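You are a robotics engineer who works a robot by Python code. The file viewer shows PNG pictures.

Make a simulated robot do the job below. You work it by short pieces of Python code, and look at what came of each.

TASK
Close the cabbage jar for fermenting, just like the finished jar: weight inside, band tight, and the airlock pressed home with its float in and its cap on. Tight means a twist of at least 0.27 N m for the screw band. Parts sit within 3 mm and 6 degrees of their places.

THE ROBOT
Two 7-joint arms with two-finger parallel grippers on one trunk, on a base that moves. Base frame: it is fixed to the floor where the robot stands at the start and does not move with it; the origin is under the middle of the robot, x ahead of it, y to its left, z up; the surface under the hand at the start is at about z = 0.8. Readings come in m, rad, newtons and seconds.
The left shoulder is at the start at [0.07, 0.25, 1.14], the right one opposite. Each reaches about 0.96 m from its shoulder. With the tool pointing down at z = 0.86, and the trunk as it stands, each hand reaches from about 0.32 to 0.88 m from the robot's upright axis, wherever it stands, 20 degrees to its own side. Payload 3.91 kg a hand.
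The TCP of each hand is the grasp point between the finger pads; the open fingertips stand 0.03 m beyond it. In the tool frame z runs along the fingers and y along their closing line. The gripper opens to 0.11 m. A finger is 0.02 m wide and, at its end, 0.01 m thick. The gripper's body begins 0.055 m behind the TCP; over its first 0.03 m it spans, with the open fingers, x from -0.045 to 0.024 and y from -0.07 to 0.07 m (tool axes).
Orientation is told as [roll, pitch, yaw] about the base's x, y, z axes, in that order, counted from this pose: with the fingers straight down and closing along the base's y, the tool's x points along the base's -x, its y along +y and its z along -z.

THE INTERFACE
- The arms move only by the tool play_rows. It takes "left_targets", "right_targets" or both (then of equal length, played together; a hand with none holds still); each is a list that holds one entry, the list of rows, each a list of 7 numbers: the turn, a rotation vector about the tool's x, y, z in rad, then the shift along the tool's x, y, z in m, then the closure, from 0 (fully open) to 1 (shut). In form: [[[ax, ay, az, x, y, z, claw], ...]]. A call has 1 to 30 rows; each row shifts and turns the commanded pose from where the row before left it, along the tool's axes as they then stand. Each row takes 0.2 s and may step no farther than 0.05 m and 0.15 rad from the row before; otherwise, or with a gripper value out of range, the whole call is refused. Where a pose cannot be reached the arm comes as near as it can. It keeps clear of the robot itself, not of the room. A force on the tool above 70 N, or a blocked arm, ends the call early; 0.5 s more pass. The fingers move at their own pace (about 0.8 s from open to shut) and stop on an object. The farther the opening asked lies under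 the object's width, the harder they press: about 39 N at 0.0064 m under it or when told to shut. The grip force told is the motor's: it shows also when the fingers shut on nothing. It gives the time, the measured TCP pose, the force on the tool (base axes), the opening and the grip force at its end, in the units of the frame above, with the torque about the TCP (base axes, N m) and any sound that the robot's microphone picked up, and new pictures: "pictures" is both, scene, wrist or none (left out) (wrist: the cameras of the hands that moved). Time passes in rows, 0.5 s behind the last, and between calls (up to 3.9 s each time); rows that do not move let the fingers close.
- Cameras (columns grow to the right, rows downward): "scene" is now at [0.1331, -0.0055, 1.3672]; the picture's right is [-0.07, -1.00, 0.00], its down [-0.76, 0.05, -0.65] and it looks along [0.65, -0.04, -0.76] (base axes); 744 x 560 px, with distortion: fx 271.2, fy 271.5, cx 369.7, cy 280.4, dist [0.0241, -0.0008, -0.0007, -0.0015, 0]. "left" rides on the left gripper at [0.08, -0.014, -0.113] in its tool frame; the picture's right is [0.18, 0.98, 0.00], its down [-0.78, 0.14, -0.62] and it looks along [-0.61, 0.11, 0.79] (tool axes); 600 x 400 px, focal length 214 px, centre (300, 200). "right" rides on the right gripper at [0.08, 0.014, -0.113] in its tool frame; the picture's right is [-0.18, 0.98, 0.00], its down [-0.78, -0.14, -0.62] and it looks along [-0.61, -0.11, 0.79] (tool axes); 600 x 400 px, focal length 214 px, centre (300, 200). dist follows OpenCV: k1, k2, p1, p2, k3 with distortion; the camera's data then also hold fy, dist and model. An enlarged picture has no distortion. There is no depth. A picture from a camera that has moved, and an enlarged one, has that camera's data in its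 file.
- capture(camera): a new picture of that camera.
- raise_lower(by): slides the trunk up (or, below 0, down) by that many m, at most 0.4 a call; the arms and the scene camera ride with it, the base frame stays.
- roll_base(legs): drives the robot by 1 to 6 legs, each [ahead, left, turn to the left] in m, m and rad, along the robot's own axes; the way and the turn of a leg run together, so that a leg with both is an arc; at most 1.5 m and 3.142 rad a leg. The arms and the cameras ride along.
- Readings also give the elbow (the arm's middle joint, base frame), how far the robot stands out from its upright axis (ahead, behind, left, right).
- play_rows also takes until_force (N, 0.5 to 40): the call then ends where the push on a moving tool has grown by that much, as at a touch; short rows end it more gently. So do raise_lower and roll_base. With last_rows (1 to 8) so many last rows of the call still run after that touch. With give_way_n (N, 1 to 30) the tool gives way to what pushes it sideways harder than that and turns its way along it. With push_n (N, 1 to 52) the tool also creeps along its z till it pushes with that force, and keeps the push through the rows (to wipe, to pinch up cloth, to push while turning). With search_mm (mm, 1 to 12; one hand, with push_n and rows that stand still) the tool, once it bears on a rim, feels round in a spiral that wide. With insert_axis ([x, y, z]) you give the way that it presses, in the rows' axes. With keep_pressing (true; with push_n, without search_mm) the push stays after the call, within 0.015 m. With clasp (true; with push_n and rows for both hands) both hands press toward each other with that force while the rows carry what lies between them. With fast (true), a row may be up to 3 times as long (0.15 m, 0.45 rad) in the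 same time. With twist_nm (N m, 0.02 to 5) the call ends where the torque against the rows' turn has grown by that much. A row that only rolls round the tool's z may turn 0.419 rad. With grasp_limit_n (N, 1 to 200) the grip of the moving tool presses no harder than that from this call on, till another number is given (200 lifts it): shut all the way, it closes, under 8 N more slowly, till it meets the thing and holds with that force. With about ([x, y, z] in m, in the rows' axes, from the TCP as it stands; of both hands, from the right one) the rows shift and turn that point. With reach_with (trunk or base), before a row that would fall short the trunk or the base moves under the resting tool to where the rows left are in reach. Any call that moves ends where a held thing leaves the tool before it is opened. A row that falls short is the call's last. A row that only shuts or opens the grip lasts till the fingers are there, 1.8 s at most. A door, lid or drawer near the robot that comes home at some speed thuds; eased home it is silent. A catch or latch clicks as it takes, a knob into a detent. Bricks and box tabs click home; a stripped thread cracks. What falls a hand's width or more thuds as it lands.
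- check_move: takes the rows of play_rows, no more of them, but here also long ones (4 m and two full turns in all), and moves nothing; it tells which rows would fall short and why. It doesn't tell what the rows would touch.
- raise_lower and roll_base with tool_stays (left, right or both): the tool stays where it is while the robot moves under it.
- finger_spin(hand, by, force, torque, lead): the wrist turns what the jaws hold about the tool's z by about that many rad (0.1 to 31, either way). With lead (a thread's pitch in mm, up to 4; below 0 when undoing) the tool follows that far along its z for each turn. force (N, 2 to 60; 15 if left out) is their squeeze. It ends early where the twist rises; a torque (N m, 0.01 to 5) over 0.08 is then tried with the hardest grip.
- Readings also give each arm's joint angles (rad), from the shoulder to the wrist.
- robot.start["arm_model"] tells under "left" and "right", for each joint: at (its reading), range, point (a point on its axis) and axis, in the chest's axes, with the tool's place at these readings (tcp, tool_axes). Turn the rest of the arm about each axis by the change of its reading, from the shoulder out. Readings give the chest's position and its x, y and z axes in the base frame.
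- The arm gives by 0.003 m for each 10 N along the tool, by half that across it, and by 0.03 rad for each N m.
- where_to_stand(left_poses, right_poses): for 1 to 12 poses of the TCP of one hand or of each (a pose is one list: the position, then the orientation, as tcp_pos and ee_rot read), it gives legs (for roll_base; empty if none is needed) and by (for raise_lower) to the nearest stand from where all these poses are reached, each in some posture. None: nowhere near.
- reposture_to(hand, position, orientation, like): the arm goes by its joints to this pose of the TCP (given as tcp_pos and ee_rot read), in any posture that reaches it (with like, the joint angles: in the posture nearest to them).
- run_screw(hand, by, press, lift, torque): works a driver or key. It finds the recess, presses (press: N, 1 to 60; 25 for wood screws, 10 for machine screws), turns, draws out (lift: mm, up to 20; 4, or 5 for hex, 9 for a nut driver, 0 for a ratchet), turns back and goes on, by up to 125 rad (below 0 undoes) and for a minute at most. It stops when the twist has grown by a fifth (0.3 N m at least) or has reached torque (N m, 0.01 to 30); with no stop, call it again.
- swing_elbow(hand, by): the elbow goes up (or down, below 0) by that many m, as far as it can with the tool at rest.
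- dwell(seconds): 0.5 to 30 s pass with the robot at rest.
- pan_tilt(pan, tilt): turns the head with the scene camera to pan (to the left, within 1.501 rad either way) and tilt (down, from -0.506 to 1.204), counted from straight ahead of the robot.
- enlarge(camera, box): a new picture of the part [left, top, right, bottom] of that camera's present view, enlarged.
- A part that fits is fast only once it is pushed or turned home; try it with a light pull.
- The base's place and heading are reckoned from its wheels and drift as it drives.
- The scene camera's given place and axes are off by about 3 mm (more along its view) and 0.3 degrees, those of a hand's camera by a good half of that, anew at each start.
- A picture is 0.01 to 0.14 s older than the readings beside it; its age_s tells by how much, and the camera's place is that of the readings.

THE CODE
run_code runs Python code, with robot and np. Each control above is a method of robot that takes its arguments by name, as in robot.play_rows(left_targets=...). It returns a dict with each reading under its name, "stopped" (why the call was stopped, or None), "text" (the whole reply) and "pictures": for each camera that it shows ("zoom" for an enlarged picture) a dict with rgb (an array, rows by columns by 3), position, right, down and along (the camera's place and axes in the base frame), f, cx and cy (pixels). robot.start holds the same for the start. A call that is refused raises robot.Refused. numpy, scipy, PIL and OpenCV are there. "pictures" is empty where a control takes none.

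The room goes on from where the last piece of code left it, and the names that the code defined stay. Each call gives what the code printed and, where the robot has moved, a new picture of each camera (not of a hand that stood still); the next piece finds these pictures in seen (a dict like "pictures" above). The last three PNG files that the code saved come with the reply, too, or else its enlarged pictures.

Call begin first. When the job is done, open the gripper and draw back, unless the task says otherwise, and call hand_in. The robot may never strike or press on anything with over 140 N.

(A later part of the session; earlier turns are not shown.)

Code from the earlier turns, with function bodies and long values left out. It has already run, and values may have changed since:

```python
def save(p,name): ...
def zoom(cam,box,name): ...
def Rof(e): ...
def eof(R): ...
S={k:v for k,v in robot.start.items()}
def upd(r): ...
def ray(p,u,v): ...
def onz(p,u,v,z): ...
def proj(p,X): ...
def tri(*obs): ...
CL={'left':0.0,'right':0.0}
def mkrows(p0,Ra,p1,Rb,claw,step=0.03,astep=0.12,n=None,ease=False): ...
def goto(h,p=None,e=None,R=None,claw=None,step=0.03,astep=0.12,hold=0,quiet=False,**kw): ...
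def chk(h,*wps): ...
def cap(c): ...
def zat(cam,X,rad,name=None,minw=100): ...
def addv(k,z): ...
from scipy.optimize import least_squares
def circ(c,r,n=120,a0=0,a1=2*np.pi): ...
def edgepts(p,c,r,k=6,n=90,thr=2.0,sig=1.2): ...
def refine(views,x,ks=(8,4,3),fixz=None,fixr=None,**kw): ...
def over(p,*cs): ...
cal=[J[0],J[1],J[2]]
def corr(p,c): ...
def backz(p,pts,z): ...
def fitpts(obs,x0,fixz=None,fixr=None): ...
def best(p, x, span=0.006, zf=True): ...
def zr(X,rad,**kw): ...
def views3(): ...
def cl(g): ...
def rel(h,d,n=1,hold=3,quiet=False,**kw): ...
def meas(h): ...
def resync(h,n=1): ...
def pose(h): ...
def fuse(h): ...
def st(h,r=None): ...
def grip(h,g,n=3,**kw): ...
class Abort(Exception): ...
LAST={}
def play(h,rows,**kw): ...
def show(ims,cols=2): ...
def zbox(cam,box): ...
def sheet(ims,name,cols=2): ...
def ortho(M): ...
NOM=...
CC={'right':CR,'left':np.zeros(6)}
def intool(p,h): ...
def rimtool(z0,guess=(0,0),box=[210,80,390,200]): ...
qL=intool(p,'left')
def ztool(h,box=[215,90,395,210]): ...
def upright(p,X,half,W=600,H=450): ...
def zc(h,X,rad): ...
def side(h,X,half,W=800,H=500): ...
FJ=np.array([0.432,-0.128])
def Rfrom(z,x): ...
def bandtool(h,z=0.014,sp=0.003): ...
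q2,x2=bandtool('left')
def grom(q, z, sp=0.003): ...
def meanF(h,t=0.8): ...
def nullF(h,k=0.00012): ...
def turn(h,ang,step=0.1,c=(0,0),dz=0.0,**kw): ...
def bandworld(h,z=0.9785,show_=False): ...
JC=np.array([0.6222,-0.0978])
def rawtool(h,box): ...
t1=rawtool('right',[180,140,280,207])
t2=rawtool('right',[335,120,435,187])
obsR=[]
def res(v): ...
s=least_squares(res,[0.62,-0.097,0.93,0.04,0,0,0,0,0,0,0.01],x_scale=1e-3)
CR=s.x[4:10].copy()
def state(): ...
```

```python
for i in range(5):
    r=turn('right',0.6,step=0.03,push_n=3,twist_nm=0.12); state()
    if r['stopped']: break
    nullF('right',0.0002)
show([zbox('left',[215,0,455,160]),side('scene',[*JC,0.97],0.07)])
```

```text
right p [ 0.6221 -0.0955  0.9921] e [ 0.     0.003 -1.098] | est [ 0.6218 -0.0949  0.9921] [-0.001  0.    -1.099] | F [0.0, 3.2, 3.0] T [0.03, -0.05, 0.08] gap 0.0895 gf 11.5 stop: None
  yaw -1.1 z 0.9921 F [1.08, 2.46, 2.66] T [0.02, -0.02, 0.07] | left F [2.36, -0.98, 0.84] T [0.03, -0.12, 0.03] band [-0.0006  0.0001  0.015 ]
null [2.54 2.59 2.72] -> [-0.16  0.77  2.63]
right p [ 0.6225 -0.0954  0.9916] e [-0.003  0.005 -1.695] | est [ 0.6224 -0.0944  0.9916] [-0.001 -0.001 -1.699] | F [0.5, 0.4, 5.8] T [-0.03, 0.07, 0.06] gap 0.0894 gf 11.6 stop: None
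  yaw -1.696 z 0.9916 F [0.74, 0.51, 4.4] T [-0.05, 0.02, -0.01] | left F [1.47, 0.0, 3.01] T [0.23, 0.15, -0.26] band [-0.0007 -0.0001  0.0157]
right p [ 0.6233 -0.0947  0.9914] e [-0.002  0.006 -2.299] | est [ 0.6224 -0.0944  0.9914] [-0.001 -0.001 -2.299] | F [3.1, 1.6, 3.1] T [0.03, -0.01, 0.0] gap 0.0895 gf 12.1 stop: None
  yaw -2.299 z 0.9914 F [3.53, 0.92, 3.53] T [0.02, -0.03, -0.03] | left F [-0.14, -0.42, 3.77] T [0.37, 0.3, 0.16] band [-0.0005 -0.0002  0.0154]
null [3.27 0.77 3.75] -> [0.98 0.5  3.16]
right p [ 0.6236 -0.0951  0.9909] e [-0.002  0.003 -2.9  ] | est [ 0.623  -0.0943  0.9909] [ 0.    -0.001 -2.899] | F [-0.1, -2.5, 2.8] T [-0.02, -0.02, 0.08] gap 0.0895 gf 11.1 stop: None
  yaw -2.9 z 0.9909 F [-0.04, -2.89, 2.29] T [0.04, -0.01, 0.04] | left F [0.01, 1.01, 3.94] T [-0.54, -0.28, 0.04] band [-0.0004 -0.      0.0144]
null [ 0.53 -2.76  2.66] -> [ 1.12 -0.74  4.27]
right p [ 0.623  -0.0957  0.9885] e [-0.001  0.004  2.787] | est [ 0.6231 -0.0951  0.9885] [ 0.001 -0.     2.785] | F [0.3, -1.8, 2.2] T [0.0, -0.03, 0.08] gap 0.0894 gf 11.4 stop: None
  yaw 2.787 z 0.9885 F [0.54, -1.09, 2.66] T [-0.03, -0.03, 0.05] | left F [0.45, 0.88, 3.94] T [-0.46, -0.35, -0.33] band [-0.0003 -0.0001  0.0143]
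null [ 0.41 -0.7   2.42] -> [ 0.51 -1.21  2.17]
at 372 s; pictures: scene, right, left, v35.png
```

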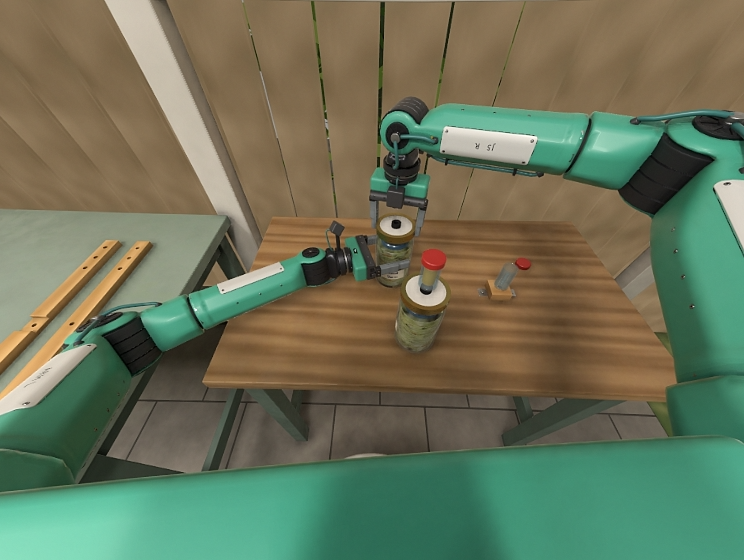

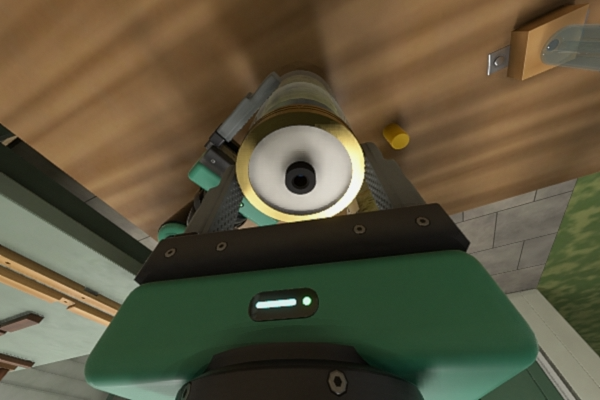

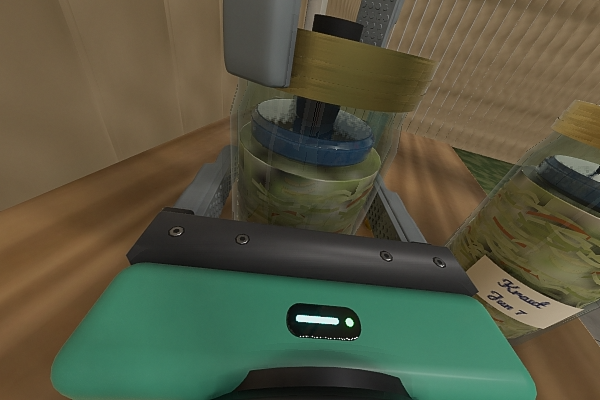

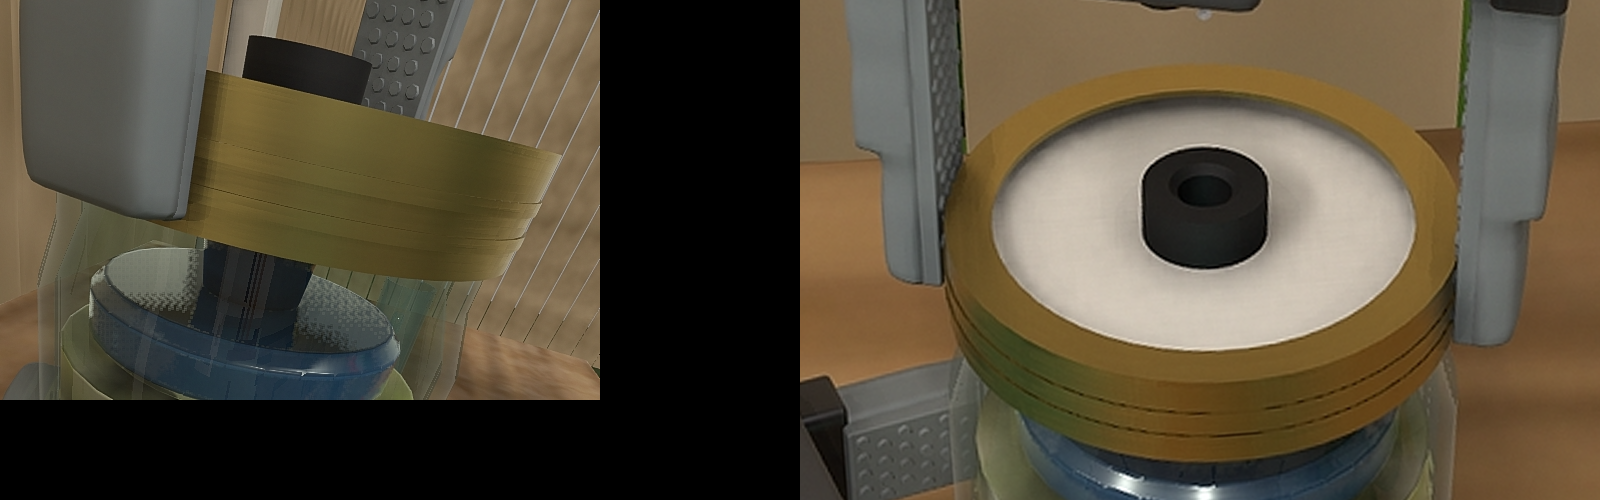

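```python
for i in range(3):
    r=turn('right',0.5,step=0.025,push_n=3,twist_nm=0.12); state()
    if r['stopped']: break
    nullF('right',0.0002)
print([l for l in r['text'].split('\n') if 'allow' in l])
show([zbox('left',[215,0,455,160]),side('scene',[*JC,0.97],0.07)])
```

```text
right p [ 0.6227 -0.0961  0.9881] e [0.    0.003 2.282] | est [ 0.623  -0.0955  0.9881] [0.001 0.    2.284] | F [0.4, -0.3, 2.1] T [0.01, -0.07, 0.04] gap 0.0894 gf 11.3 stop: None
  yaw 2.282 z 0.9881 F [0.51, -0.71, 2.49] T [-0.05, -0.04, 0.03] | left F [0.51, 0.83, 3.79] T [0.37, 0.24, -0.16] band [-0.0004 -0.0001  0.0143]
null [ 0.59 -0.61  2.46] -> [-2.54 -0.74  2.63]
right p [ 0.6238 -0.0956  0.9885] e [ 0.002 -0.001  1.79 ] | est [ 0.6231 -0.0957  0.9885] [0.    0.001 1.784] | F [-3.1, 0.0, 2.3] T [-0.04, -0.07, 0.04] gap 0.0895 gf 11.1 stop: None
  yaw 1.788 z 0.9885 F [-3.7, -1.07, 2.51] T [0.09, 0.0, 0.01] | left F [2.71, 0.58, 3.65] T [-0.57, -0.18, 0.1] band [-0.0006  0.      0.0146]
null [-3.37 -0.36  3.  ] -> [-1.01 -0.8   4.69]
right p [ 0.6234 -0.0957  0.9881] e [ 0.002 -0.003  1.29 ] | est [ 0.6224 -0.0957  0.9881] [-0.     0.001  1.284] | F [-2.3, -1.6, 2.5] T [-0.06, 0.0, 0.1] gap 0.0895 gf 11.4 stop: None
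  yaw 1.288 z 0.9881 F [-3.45, -0.99, 1.97] T [-0.08, -0.07, 0.01] | left F [2.8, 0.76, 3.79] T [0.4, 0.19, -0.24] band [-0.0006 -0.0001  0.0145]
null [-3.37 -0.78  1.85] -> [-1.03 -0.54  2.47]
["right joints allow a turn about the tool's z of: [0.0, -5.934]"]
at 393 s; pictures: scene, right, left, v36.png
```

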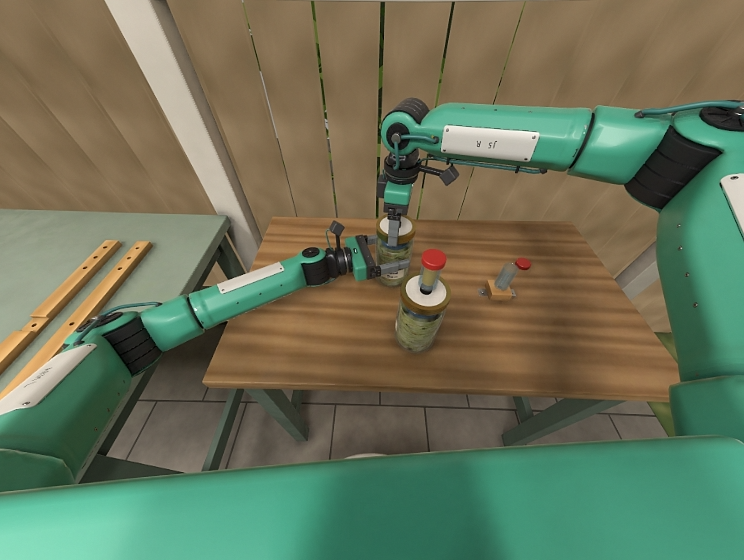

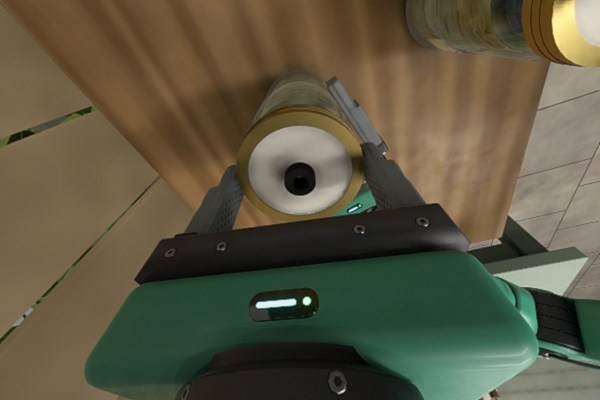

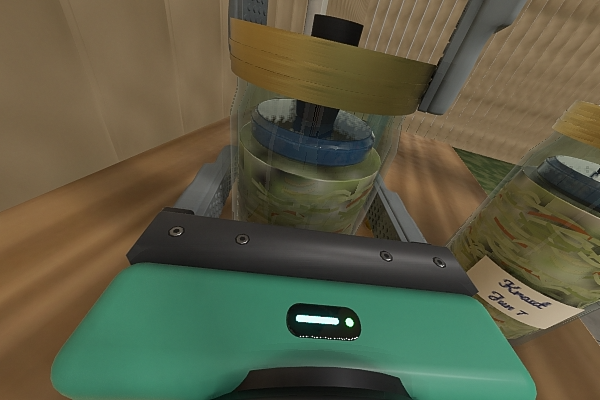

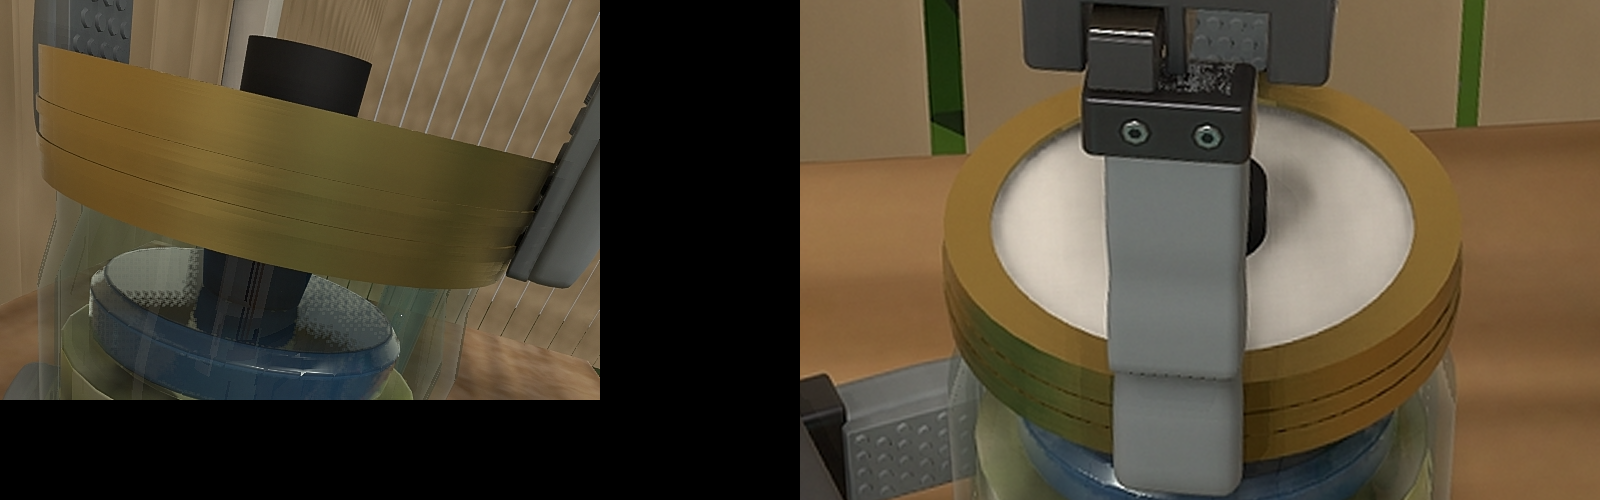

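```python
rel('right',[0,0,0.0006],hold=1,quiet=True)
grip('right',0.093,n=2);grip('right',0.11,n=2)
rel('right',[0,0,0.03],n=3,hold=1,quiet=True)
turn('right',-4.6,step=0.2)
goto('right',[0.6224,-0.0955,1.0],[0,0,-0.4],step=0.006,hold=3)
q,x=bandtool('right',z=0.027,sp=0.003)
d=pose('right')[1]@np.array([x[0],x[1],0]);P=pose('right')[0]+d
r=goto('right',[P[0],P[1],0.9885],[0,0,-0.4],step=0.004,until_force=3,hold=3)
q,x=bandtool('right',z=0.015,sp=0.003)
grip('right',0.096,n=2)
grip('right',0.0,n=6,grasp_limit_n=14)
nullF('right',0.0002);state()
for i in range(4):
    r=turn('right',0.4,step=0.02,push_n=3,twist_nm=0.12); state()
    if r['stopped']: break
    nullF('right',0.0002)
show([zbox('left',[215,0,455,160]),side('scene',[*JC,0.97],0.07)])
```

```text
right p [ 0.6227 -0.0973  0.987 ] e [ 0.002 -0.002  1.288] | est [ 0.6221 -0.0964  0.9881] [0.    0.    1.285] | F [0.7, 0.9, 0.8] T [0.02, -0.03, 0.0] gap 0.0932 gf 0.1 stop: None
right p [ 0.6228 -0.0972  0.9873] e [ 0.004 -0.002  1.288] | est [ 0.6221 -0.0964  0.9881] [0.    0.    1.285] | F [-0.1, 0.0, 1.1] T [-0.04, 0.0, -0.05] gap 0.11 gf 0.0 stop: None
right p [ 0.6227 -0.0957  1.0172] e [-0.002  0.003 -0.398] | est [ 0.6221 -0.0962  1.0179] [-0.     0.001 -0.398] | F [0.2, -0.2, -0.1] T [-0.03, -0.03, 0.01] gap 0.11 gf 0.1 stop: None
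right p [ 0.6236 -0.0954  0.9997] e [-0.002  0.    -0.401] | est [ 0.6226 -0.0955  0.9999] [-0.   0.  -0.4] | F [0.3, -0.7, 0.9] T [-0.03, 0.01, 0.0] gap 0.11 gf 0.0 stop: None
band in tool [-0.0001  0.      0.0272  0.037 ] 0.28
right p [ 0.6234 -0.0938  0.9878] e [-0.002  0.    -0.401] | est [ 0.6229 -0.0952  0.9884] [-0.   0.  -0.4] | F [-0.7, -0.5, 0.3] T [-0.01, 0.01, 0.01] gap 0.11 gf 0.0 stop: None
band in tool [-0.0003 -0.0007  0.0159  0.037 ] 0.11
right p [ 0.6237 -0.0938  0.9874] e [-0.002 -0.001 -0.401] | est [ 0.6231 -0.0949  0.9882] [-0.001 -0.    -0.4  ] | F [0.1, -0.1, 0.4] T [0.0, 0.02, -0.02] gap 0.0982 gf 0.1 stop: None
right p [ 0.6233 -0.0946  0.9878] e [-0.002 -0.003 -0.401] | est [ 0.6231 -0.0948  0.9881] [-0.001 -0.001 -0.4  ] | F [-0.6, 0.0, 0.0] T [0.0, 0.04, 0.0] gap 0.09 gf 11.2 stop: None
  yaw -0.401 z 0.9878 F [0.29, -0.46, 0.02] T [-0.08, 0.07, -0.01] | left F [1.76, 1.48, 4.44] T [0.29, 0.25, -0.23] band [ 0.0004 -0.0002  0.0157]
right p [ 0.6232 -0.0948  0.9874] e [ 0.001  0.004 -0.803] | est [ 0.6231 -0.0948  0.9874] [-0.    -0.001 -0.8  ] | F [0.1, -0.8, 2.8] T [0.01, -0.02, 0.08] gap 0.09 gf 11.2 stop: None
  yaw -0.803 z 0.9874 F [0.15, -0.94, 2.96] T [0.04, -0.03, 0.03] | left F [2.41, 1.56, 3.79] T [-0.2, -0.03, -0.22] band [-0.0006  0.0003  0.0166]
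null [-0.1  -0.94  2.88] -> [-0.16 -1.23  4.89]
right p [ 0.6221 -0.097   0.987 ] e [-0.001 -0.002 -1.202] | est [ 0.6231 -0.095   0.987 ] [-0.    -0.001 -1.2  ] | F [-0.6, -1.3, 4.9] T [0.05, 0.03, 0.0] gap 0.09 gf 11.4 stop: None
  yaw -1.204 z 0.987 F [0.0, -1.13, 4.84] T [0.07, 0.05, -0.08] | left F [2.1, 1.75, 4.27] T [-0.5, -0.2, 0.44] band [ 0.0003 -0.0001  0.0155]
null [-0.64 -1.22  4.61] -> [-0.68 -1.18  4.26]
right p [ 0.6219 -0.097   0.9869] e [ 0.    -0.001 -1.247] | est [ 0.6219 -0.097   0.9869] [ 0.    -0.001 -1.247] | F [-1.2, 0.4, -0.8] T [-0.02, -0.03, 0.02] gap 0.09 gf 11.9 stop: stopped in row 3 (right hand): the torque grew by the amount asked; the commanded pose is now the measured one
  yaw -1.249 z 0.9869 F [-0.32, -0.29, 0.07] T [0.02, -0.01, 0.04] | left F [0.96, -0.13, 1.54] T [-0.47, -0.53, 0.11] band [ 0.0003 -0.0001  0.0155]
at 426 s; pictures: scene, right, left, v37.png
```

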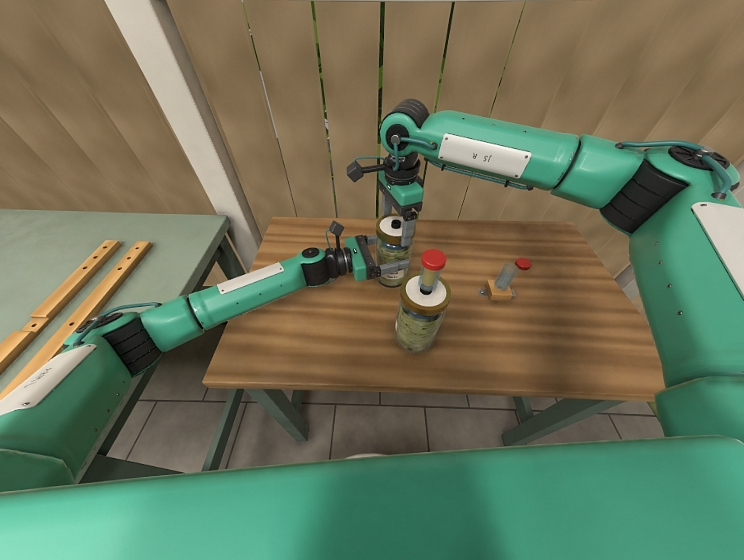

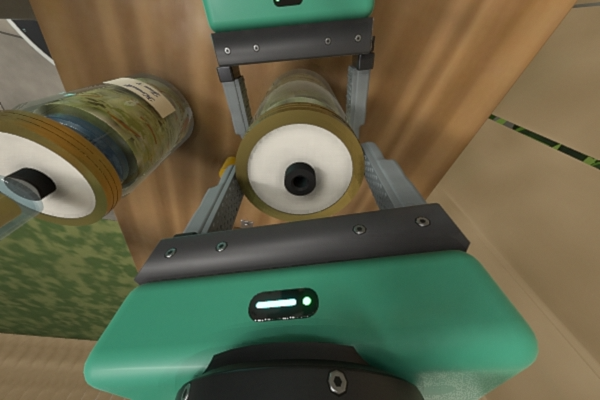

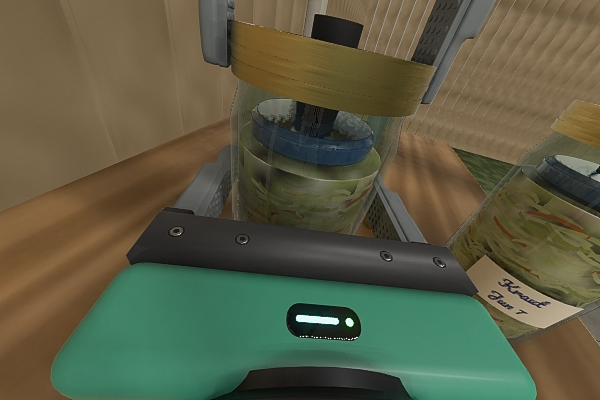

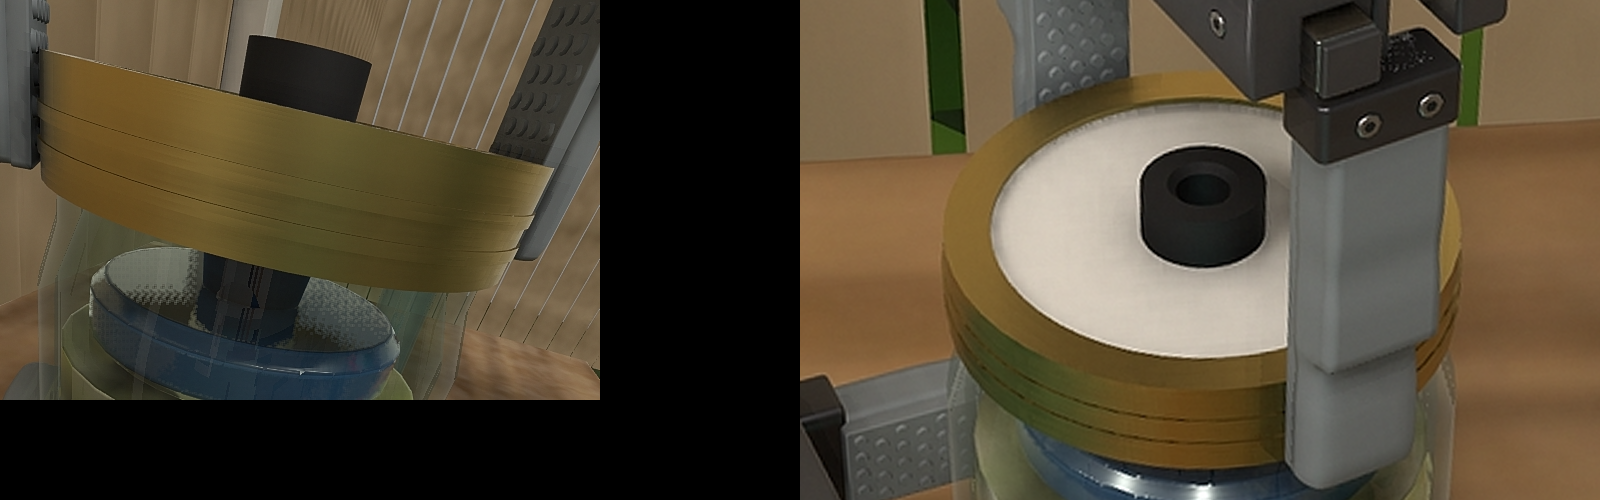

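```python
def tq():
    T=[S['right_wrist_torque'][2]]
    for i in range(2): upd(robot.dwell(seconds=0.5));T.append(S['right_wrist_torque'][2])
    return T
for i in range(12):
    r=play('right',[[0,0,0.015,0,0,0.00001,CL['right']]]*4,twist_nm=0.25)
    T=tq();print(S['right_ee_rot'][2],T,S['right_wrist_force'],S['left_wrist_torque'][2],r['stopped'])
    if r['stopped'] or np.mean(T)>0.2: break
show([zbox('left',[215,0,455,160]),side('scene',[*JC,0.97],0.07)])
```

```text
-1.302 [0.19, 0.13, 0.18] [-0.3, -1.3, 0.3] 0.04 None
-1.361 [0.29, 0.27, 0.3] [3.7, -1.1, -0.4] -0.23 None
at 430 s; pictures: scene, right, left, v38.png
```

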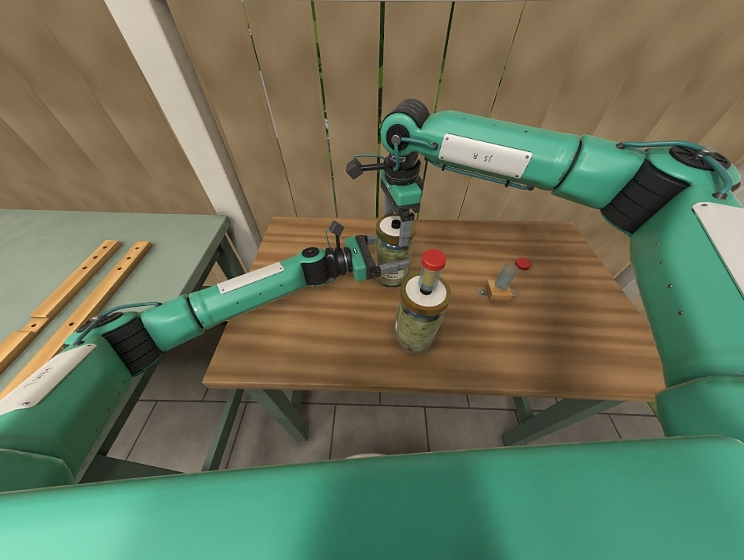

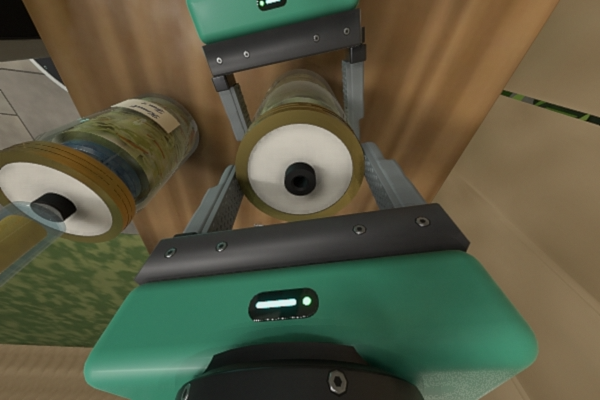

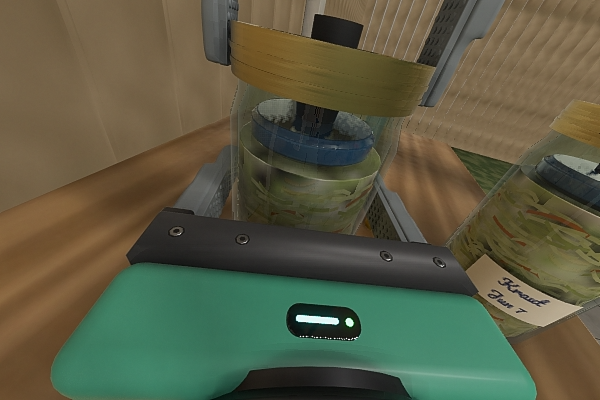

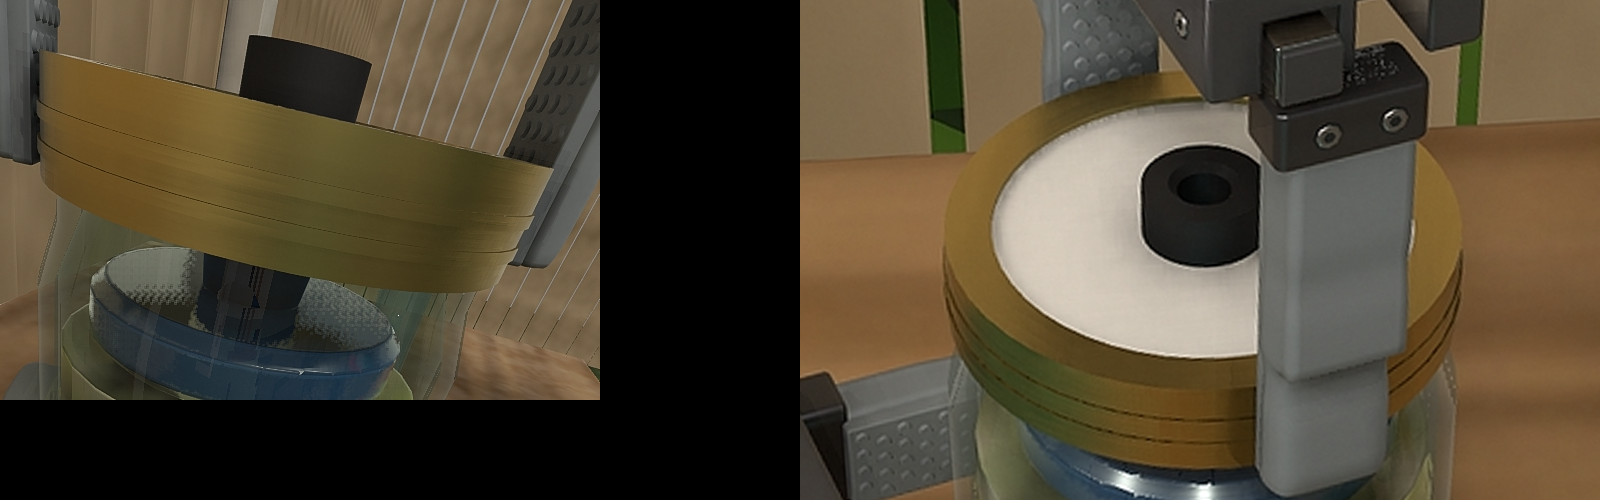

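```python
grip('right',0.0,n=3,grasp_limit_n=28)
for i in range(10):
    r=play('right',[[0,0,0.01,0,0,0.00001,CL['right']]]*3)
    T=tq();print(S['right_ee_rot'][2],T,S['right_wrist_force'],S['left_wrist_torque'][2],r['stopped'])
    if np.mean(T)>0.46: break
print(LAST['r']['text'][-400:])
show([zbox('left',[215,0,455,160]),side('scene',[*JC,0.90],0.09)])
```

```text
right p [ 0.6218 -0.0973  0.9869] e [ 0.001  0.    -1.361] | est [ 0.6219 -0.097   0.9868] [ 0.    -0.001 -1.367] | F [3.3, -0.1, 0.3] T [-0.02, -0.05, 0.33] gap 0.0895 gf 25.9 stop: None
-1.387 [0.33, 0.19, 0.16] [-0.4, 0.7, -0.6] -0.12 None
-1.414 [0.36, 0.35, 0.34] [-0.5, 2.3, -0.1] -0.29 None
-1.446 [0.39, 0.39, 0.37] [2.0, 3.7, 2.6] -0.33 None
-1.47 [0.47, 0.42, 0.45] [-1.0, 3.3, -0.2] -0.31 None
-1.507 [0.47, 0.41, 0.36] [-0.8, 1.6, 0.6] -0.5 None
-1.535 [0.46, 0.42, 0.36] [-0.8, 0.5, 0.3] -0.19 None
-1.56 [0.5, 0.42, 0.45] [-0.4, -1.1, 1.0] -0.62 None
-1.595 [0.49, 0.47, 0.43] [-2.2, 0.1, 0.4] -0.37 None
 -0.445]
right_elbow: [0.4323, -0.4184, 1.1555]
right joints allow a turn about the tool's z of: [3.491, -2.443]
trunk travel left (down, up): [-0.571, 0.369]
robot x, y, heading: [0.0017, -0.0002, -0.0]
stands out: [0.683, 0.29, 0.487, 0.488]
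chest position: [0.0047, 0.0004, 1.1356]
chest axes: [[1.0, -0.0001, -0.0045], [0.0001, 1.0, 0.0001], [0.0045, -0.0001, 1.0]]
head pan, tilt: [-0.068, 0.86]
at 445 s; pictures: scene, right, left, v39.png
```

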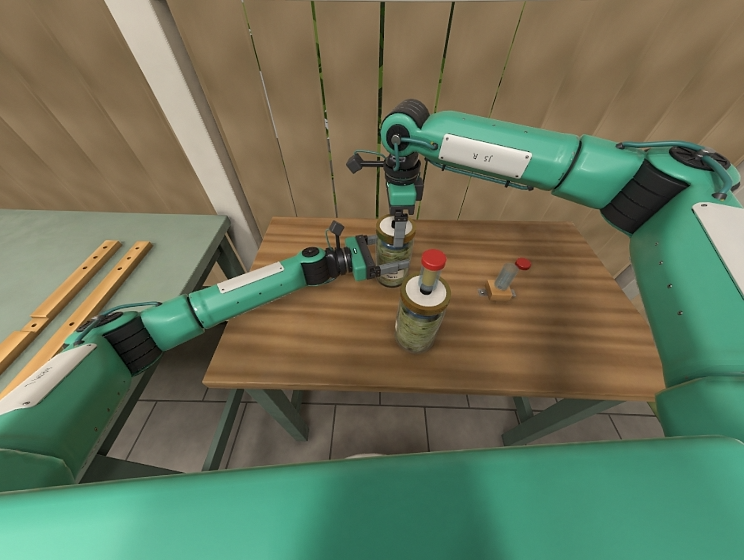

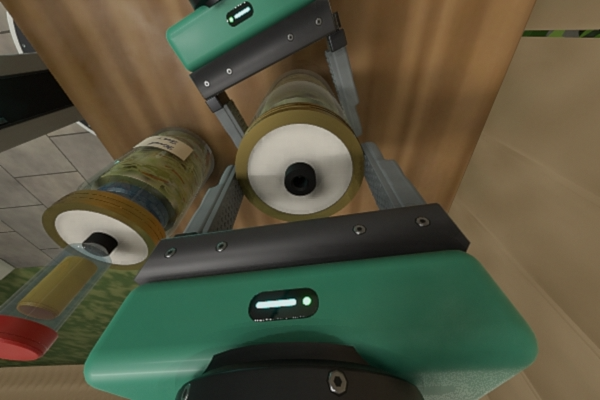

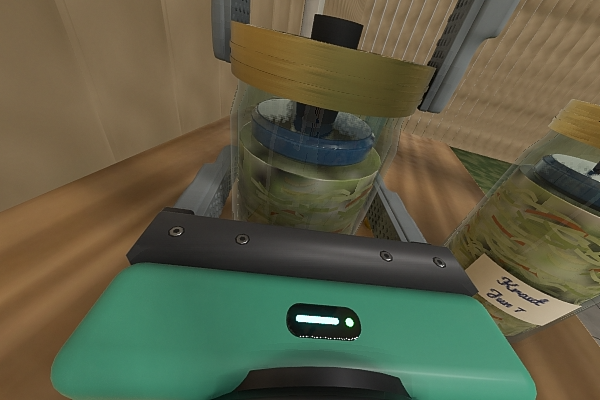

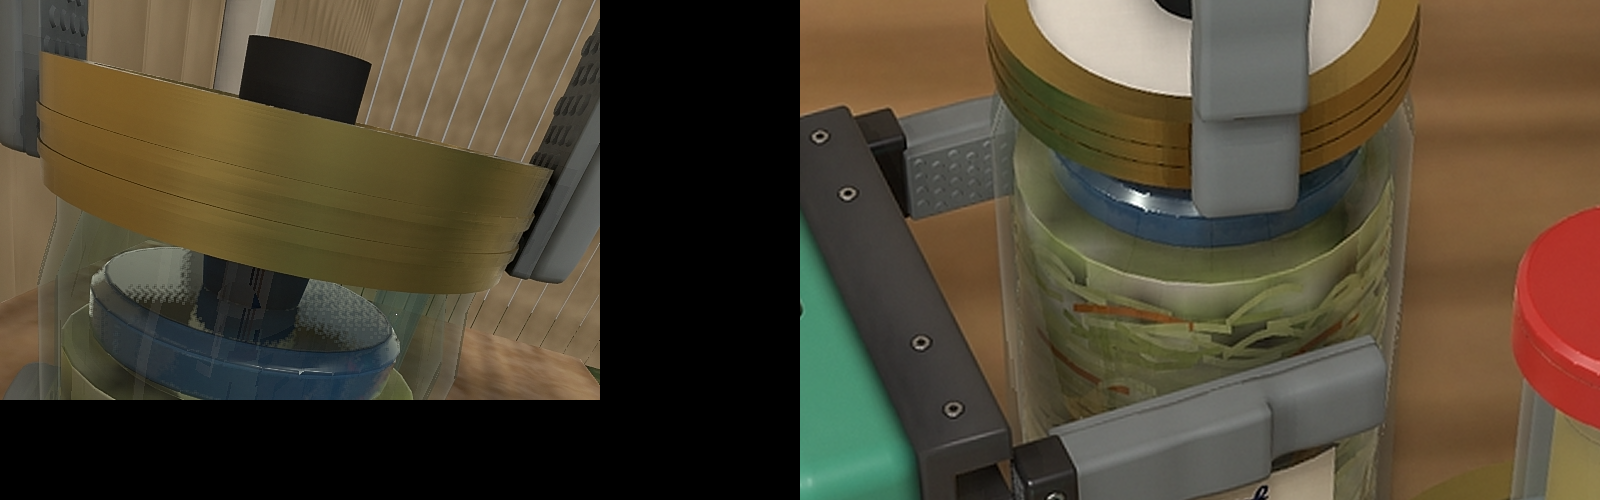

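```python
grip('right',0.091,n=2);grip('right',0.11,n=2)
resync('right',2)
P=pose('right')[0]
goto('right',[P[0],P[1],1.07],step=0.01,hold=2)
print(meanF('left'))
grip('left',0.089,n=2);grip('left',0.093,n=2);grip('left',0.11,n=2)
P,Rl=pose('left')
goto('left',P-0.075*Rl[:,2]+[0,0,0.01],step=0.008,hold=1)
goto('left',P-0.09*Rl[:,2]+[0,0,0.05],step=0.01,hold=3);print(S['left_elbow'])
jv=[]
for yaw in (-2.6,-1.0,0.5):
    goto('right',[JC[0]+0.02*np.cos(yaw),JC[1]+0.02*np.sin(yaw),1.08],[0,0,yaw],hold=3,quiet=True)
    p,x=bandworld('right',0.9735);jv.append((p,x))
show([over(p,x) for p,x in jv],3)
show([side('left',[*JC,0.965],0.06),side('left',[*FJ,0.965],0.06)])
```

```text
right p [ 0.6223 -0.0971  0.9867] e [-0.001  0.001 -1.603] | est [ 0.622  -0.0972  0.9867] [ 0.   0.  -1.6] | F [0.1, -0.2, 0.3] T [-0.01, 0.06, 0.03] gap 0.0904 gf 0.1 stop: None
right p [ 0.6226 -0.0972  0.9866] e [-0.001  0.001 -1.603] | est [ 0.622  -0.0972  0.9867] [ 0.   0.  -1.6] | F [-0.1, 0.0, -0.4] T [-0.01, 0.03, 0.01] gap 0.1096 gf 0.1 stop: None
right p [ 0.6221 -0.0952  1.07  ] e [-0.001  0.001 -1.603] | est [ 0.6224 -0.0965  1.07  ] [-0.001  0.001 -1.603] | F [-0.2, 0.1, 0.3] T [0.01, -0.01, 0.0] gap 0.1096 gf 0.1 stop: None
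[2.81 0.62 1.25]
left p [ 0.6225 -0.0858  0.8955] e [ 2.578  1.567 -1.916] | est [ 0.6204 -0.0878  0.8952] [ 2.057  1.57  -2.436] | F [-1.2, 1.4, 0.8] T [0.17, 0.04, 0.15] gap 0.0914 gf 16.1 stop: None
left p [ 0.6208 -0.0866  0.8951] e [ 2.465  1.564 -2.029] | est [ 0.6205 -0.0875  0.8952] [ 2.353  1.569 -2.14 ] | F [0.7, 0.8, -0.2] T [-0.01, -0.02, -0.03] gap 0.0926 gf 0.2 stop: None
left p [ 0.6208 -0.0866  0.8951] e [ 2.281  1.565 -2.214] | est [ 0.6205 -0.0875  0.8952] [ 2.353  1.569 -2.14 ] | F [-0.3, -0.1, -0.4] T [0.0, 0.02, -0.03] gap 0.1094 gf 0.0 stop: None
left p [ 0.6038 -0.0139  0.9064] e [ 2.291  1.568 -2.201] | est [ 0.604  -0.0143  0.9054] [ 2.337  1.569 -2.156] | F [0.8, 0.1, -0.1] T [-0.01, -0.02, -0.01] gap 0.1094 gf 0.1 stop: None
left p [0.6003 0.0007 0.9446] e [ 2.309  1.565 -2.185] | est [0.6007 0.0004 0.945 ] [ 2.326  1.569 -2.167] | F [-1.1, 1.0, 0.5] T [-0.01, 0.02, 0.01] gap 0.1094 gf 0.1 stop: None
[0.3268, 0.4744, 0.9267]
band world right [ 0.6229 -0.0954  0.9732  0.037 ] 0.17
band world right [ 0.6236 -0.0953  0.9715  0.037 ] 0.18
band world right [ 0.622  -0.0942  0.9714  0.037 ] 0.19
at 467 s; pictures: scene, right, left, v40.png, v41.png
```

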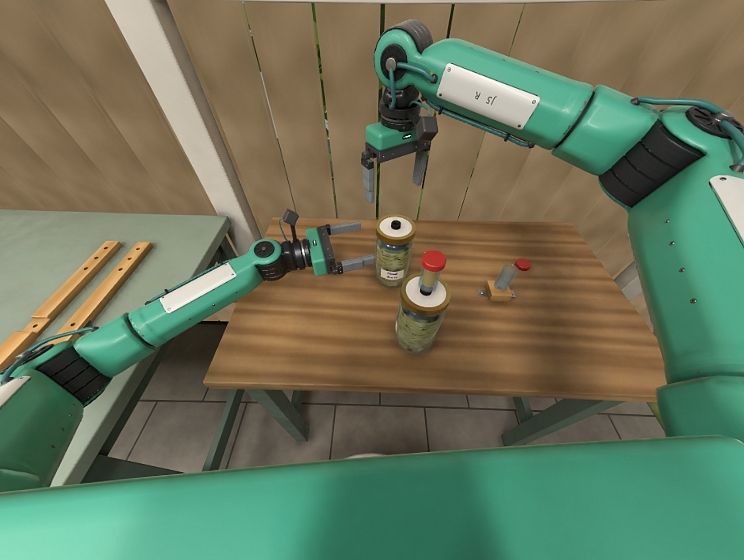

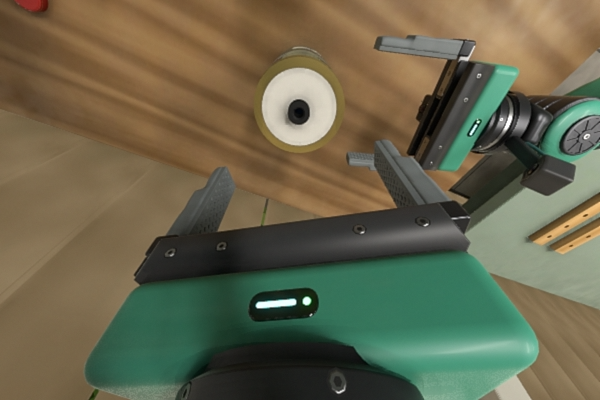

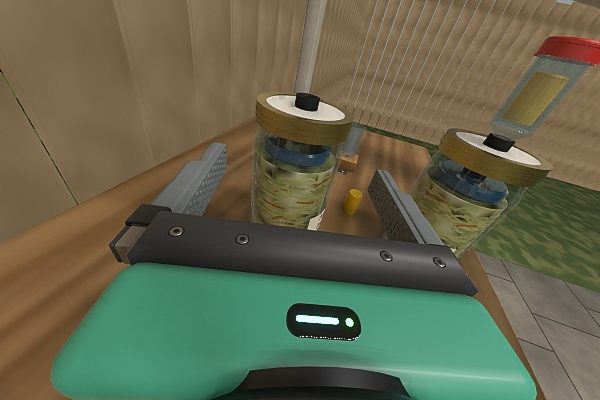

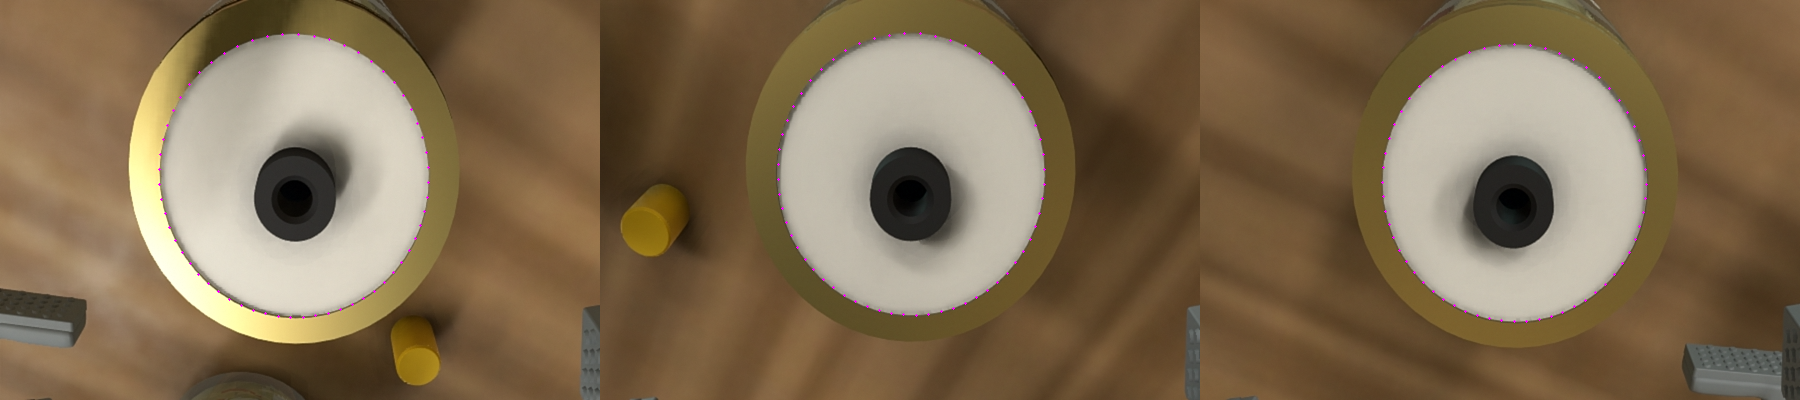

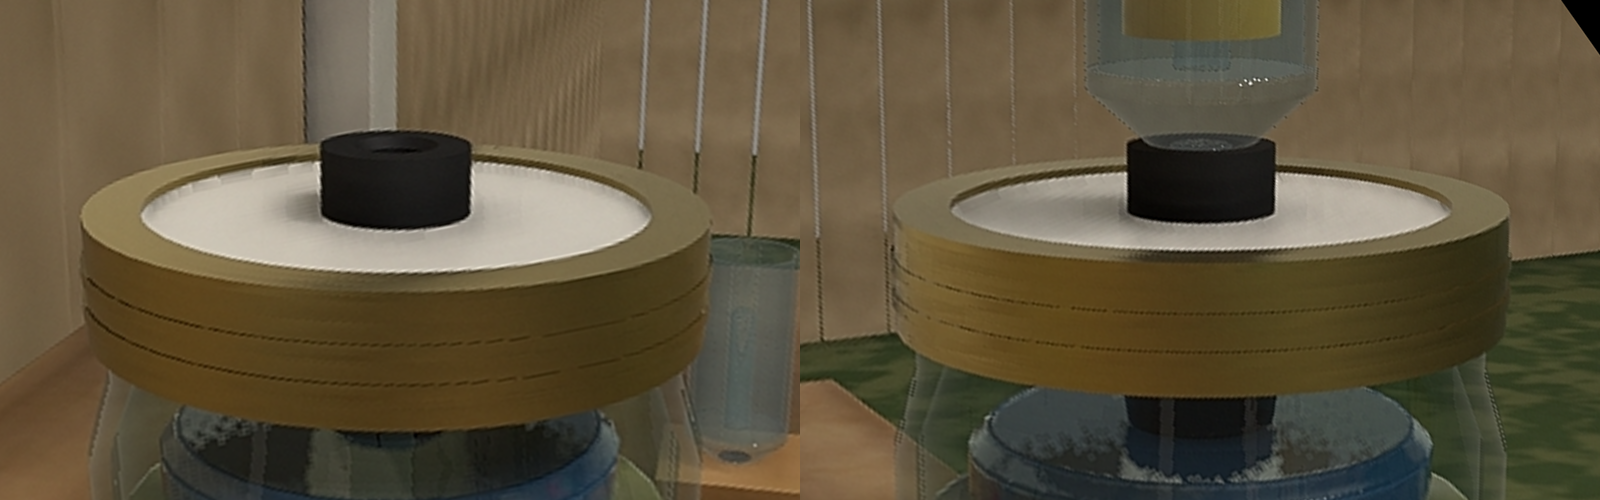

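```python
JC=np.array([0.6228,-0.0950])
goto('right',[0.60,-0.25,1.10],[0,0,0.3],quiet=True)
AP=np.array([0.5457,-0.364]);av=[]
for yaw in (0.5,-1.0,-2.5):
    goto('right',[*AP,0.965],[0,0,yaw],hold=3,quiet=True,claw=cl(0.07))
    av.append(zr([*AP,0.87],0.035))
ims=[]
for p in av:
    x=best(p,np.array([*AP,0.896,0.0169]),0.003); x,e=refine([p],x,ks=(4,3),fixz=0.896,thr=1);print(x,e);ims.append(over(p,x))
x,e=refine(av,x,ks=(8,4,3),thr=1);print(x,e)
show(ims,3)
```

```text
[ 0.545  -0.3643  0.896   0.017 ] 0.07967018347003797
[ 0.546  -0.3631  0.896   0.017 ] 0.08280967713857496
[ 0.5444 -0.3637  0.896   0.017 ] 0.08669694413463032
[ 0.5447 -0.364   0.8963  0.0169] 0.2654316994657202
at 478 s; pictures: scene, right, left, v42.png
```

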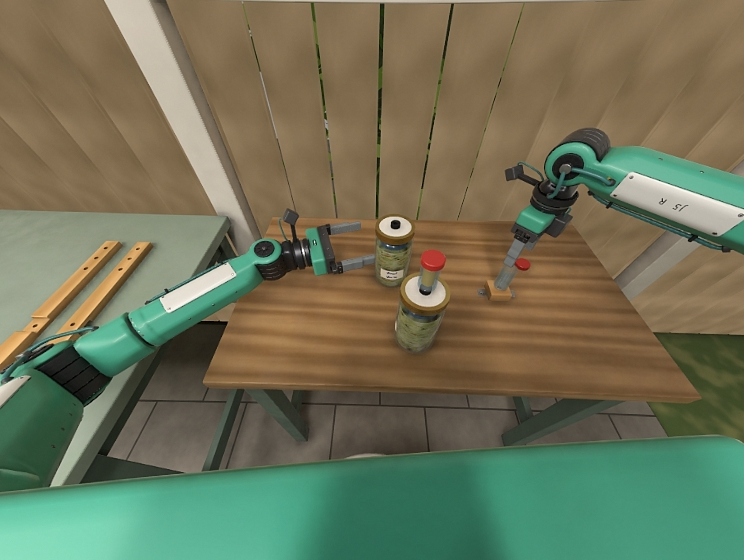

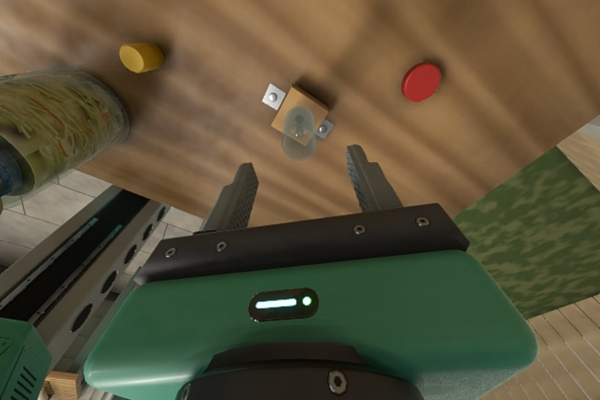

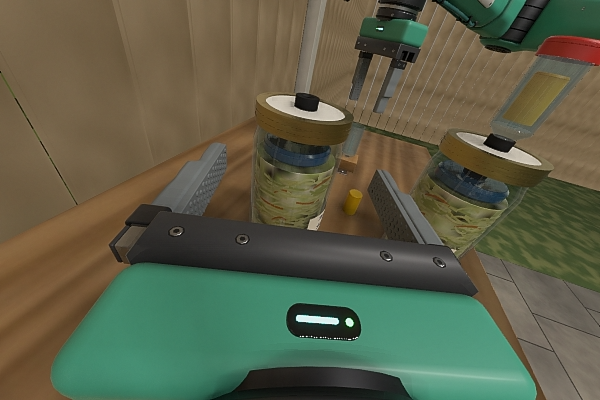

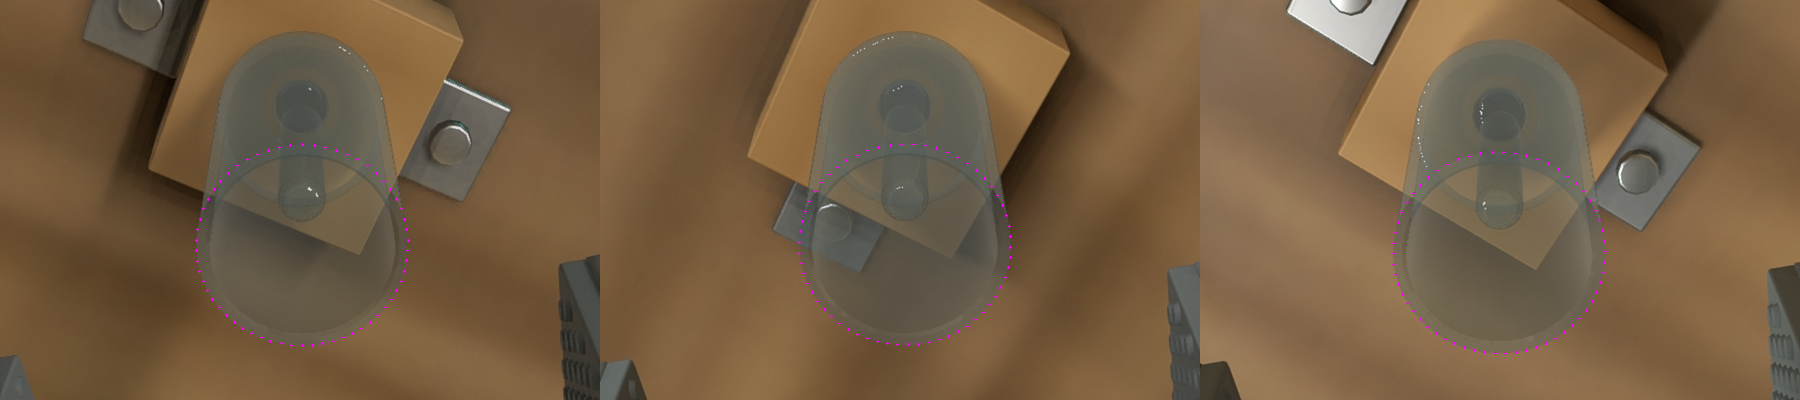

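```python
AP=np.array([0.5451,-0.3637])
goto('right',[*AP,0.965],[0,0,0],quiet=True,claw=cl(0.055))
goto('right',[*AP,0.935],[0,0,0],step=0.008,hold=3)
def cuptool(z,sp=0.003,box=[240,120,360,200],r=0.017):
    q=ztool('right',box); x=best(q,np.array([0,0,z,r]),sp); x,e=refine([q],x,ks=(4,3),fixz=z,fixr=r,thr=1); x2,e2=refine([q],x,ks=(4,3),fixr=r,thr=1);print('cup in tool',x,round(e,2),x2,round(e2,2)); return q,x
q,x=cuptool(pose('right')[0][2]-0.896)
d=pose('right')[1]@np.array([x[0],x[1],0]);P=pose('right')[0]+d
r=goto('right',[P[0],P[1],0.895],[0,0,0],step=0.004,until_force=3,hold=3)
q2,x2=cuptool(pose('right')[0][2]-0.896,box=[225,125,375,225])
show([over(q,x),over(q2,x2)])
```

```text
right p [ 0.5451 -0.3645  0.9346] e [ 0.     0.    -0.006] | est [ 0.5451 -0.3639  0.9349] [ 0.     0.    -0.001] | F [-0.5, 0.0, 0.5] T [0.03, 0.02, -0.02] gap 0.0549 gf 0.1 stop: None
cup in tool [-0.0001  0.0008  0.0389  0.017 ] 0.08 [0.0001 0.0009 0.0386 0.017 ] 0.08
right p [ 0.5449 -0.3611  0.8965] e [ 0.     0.    -0.006] | est [ 0.5451 -0.3627  0.8953] [ 0.     0.    -0.001] | F [0.9, -0.1, 0.1] T [0.03, 0.01, 0.02] gap 0.0549 gf 0.2 stop: None
cup in tool [ 0.0005 -0.0002 -0.0007  0.017 ] 0.11 [ 0.0002 -0.0002 -0.0003  0.017 ] 0.12
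at 486 s; pictures: scene, right, v43.png
```

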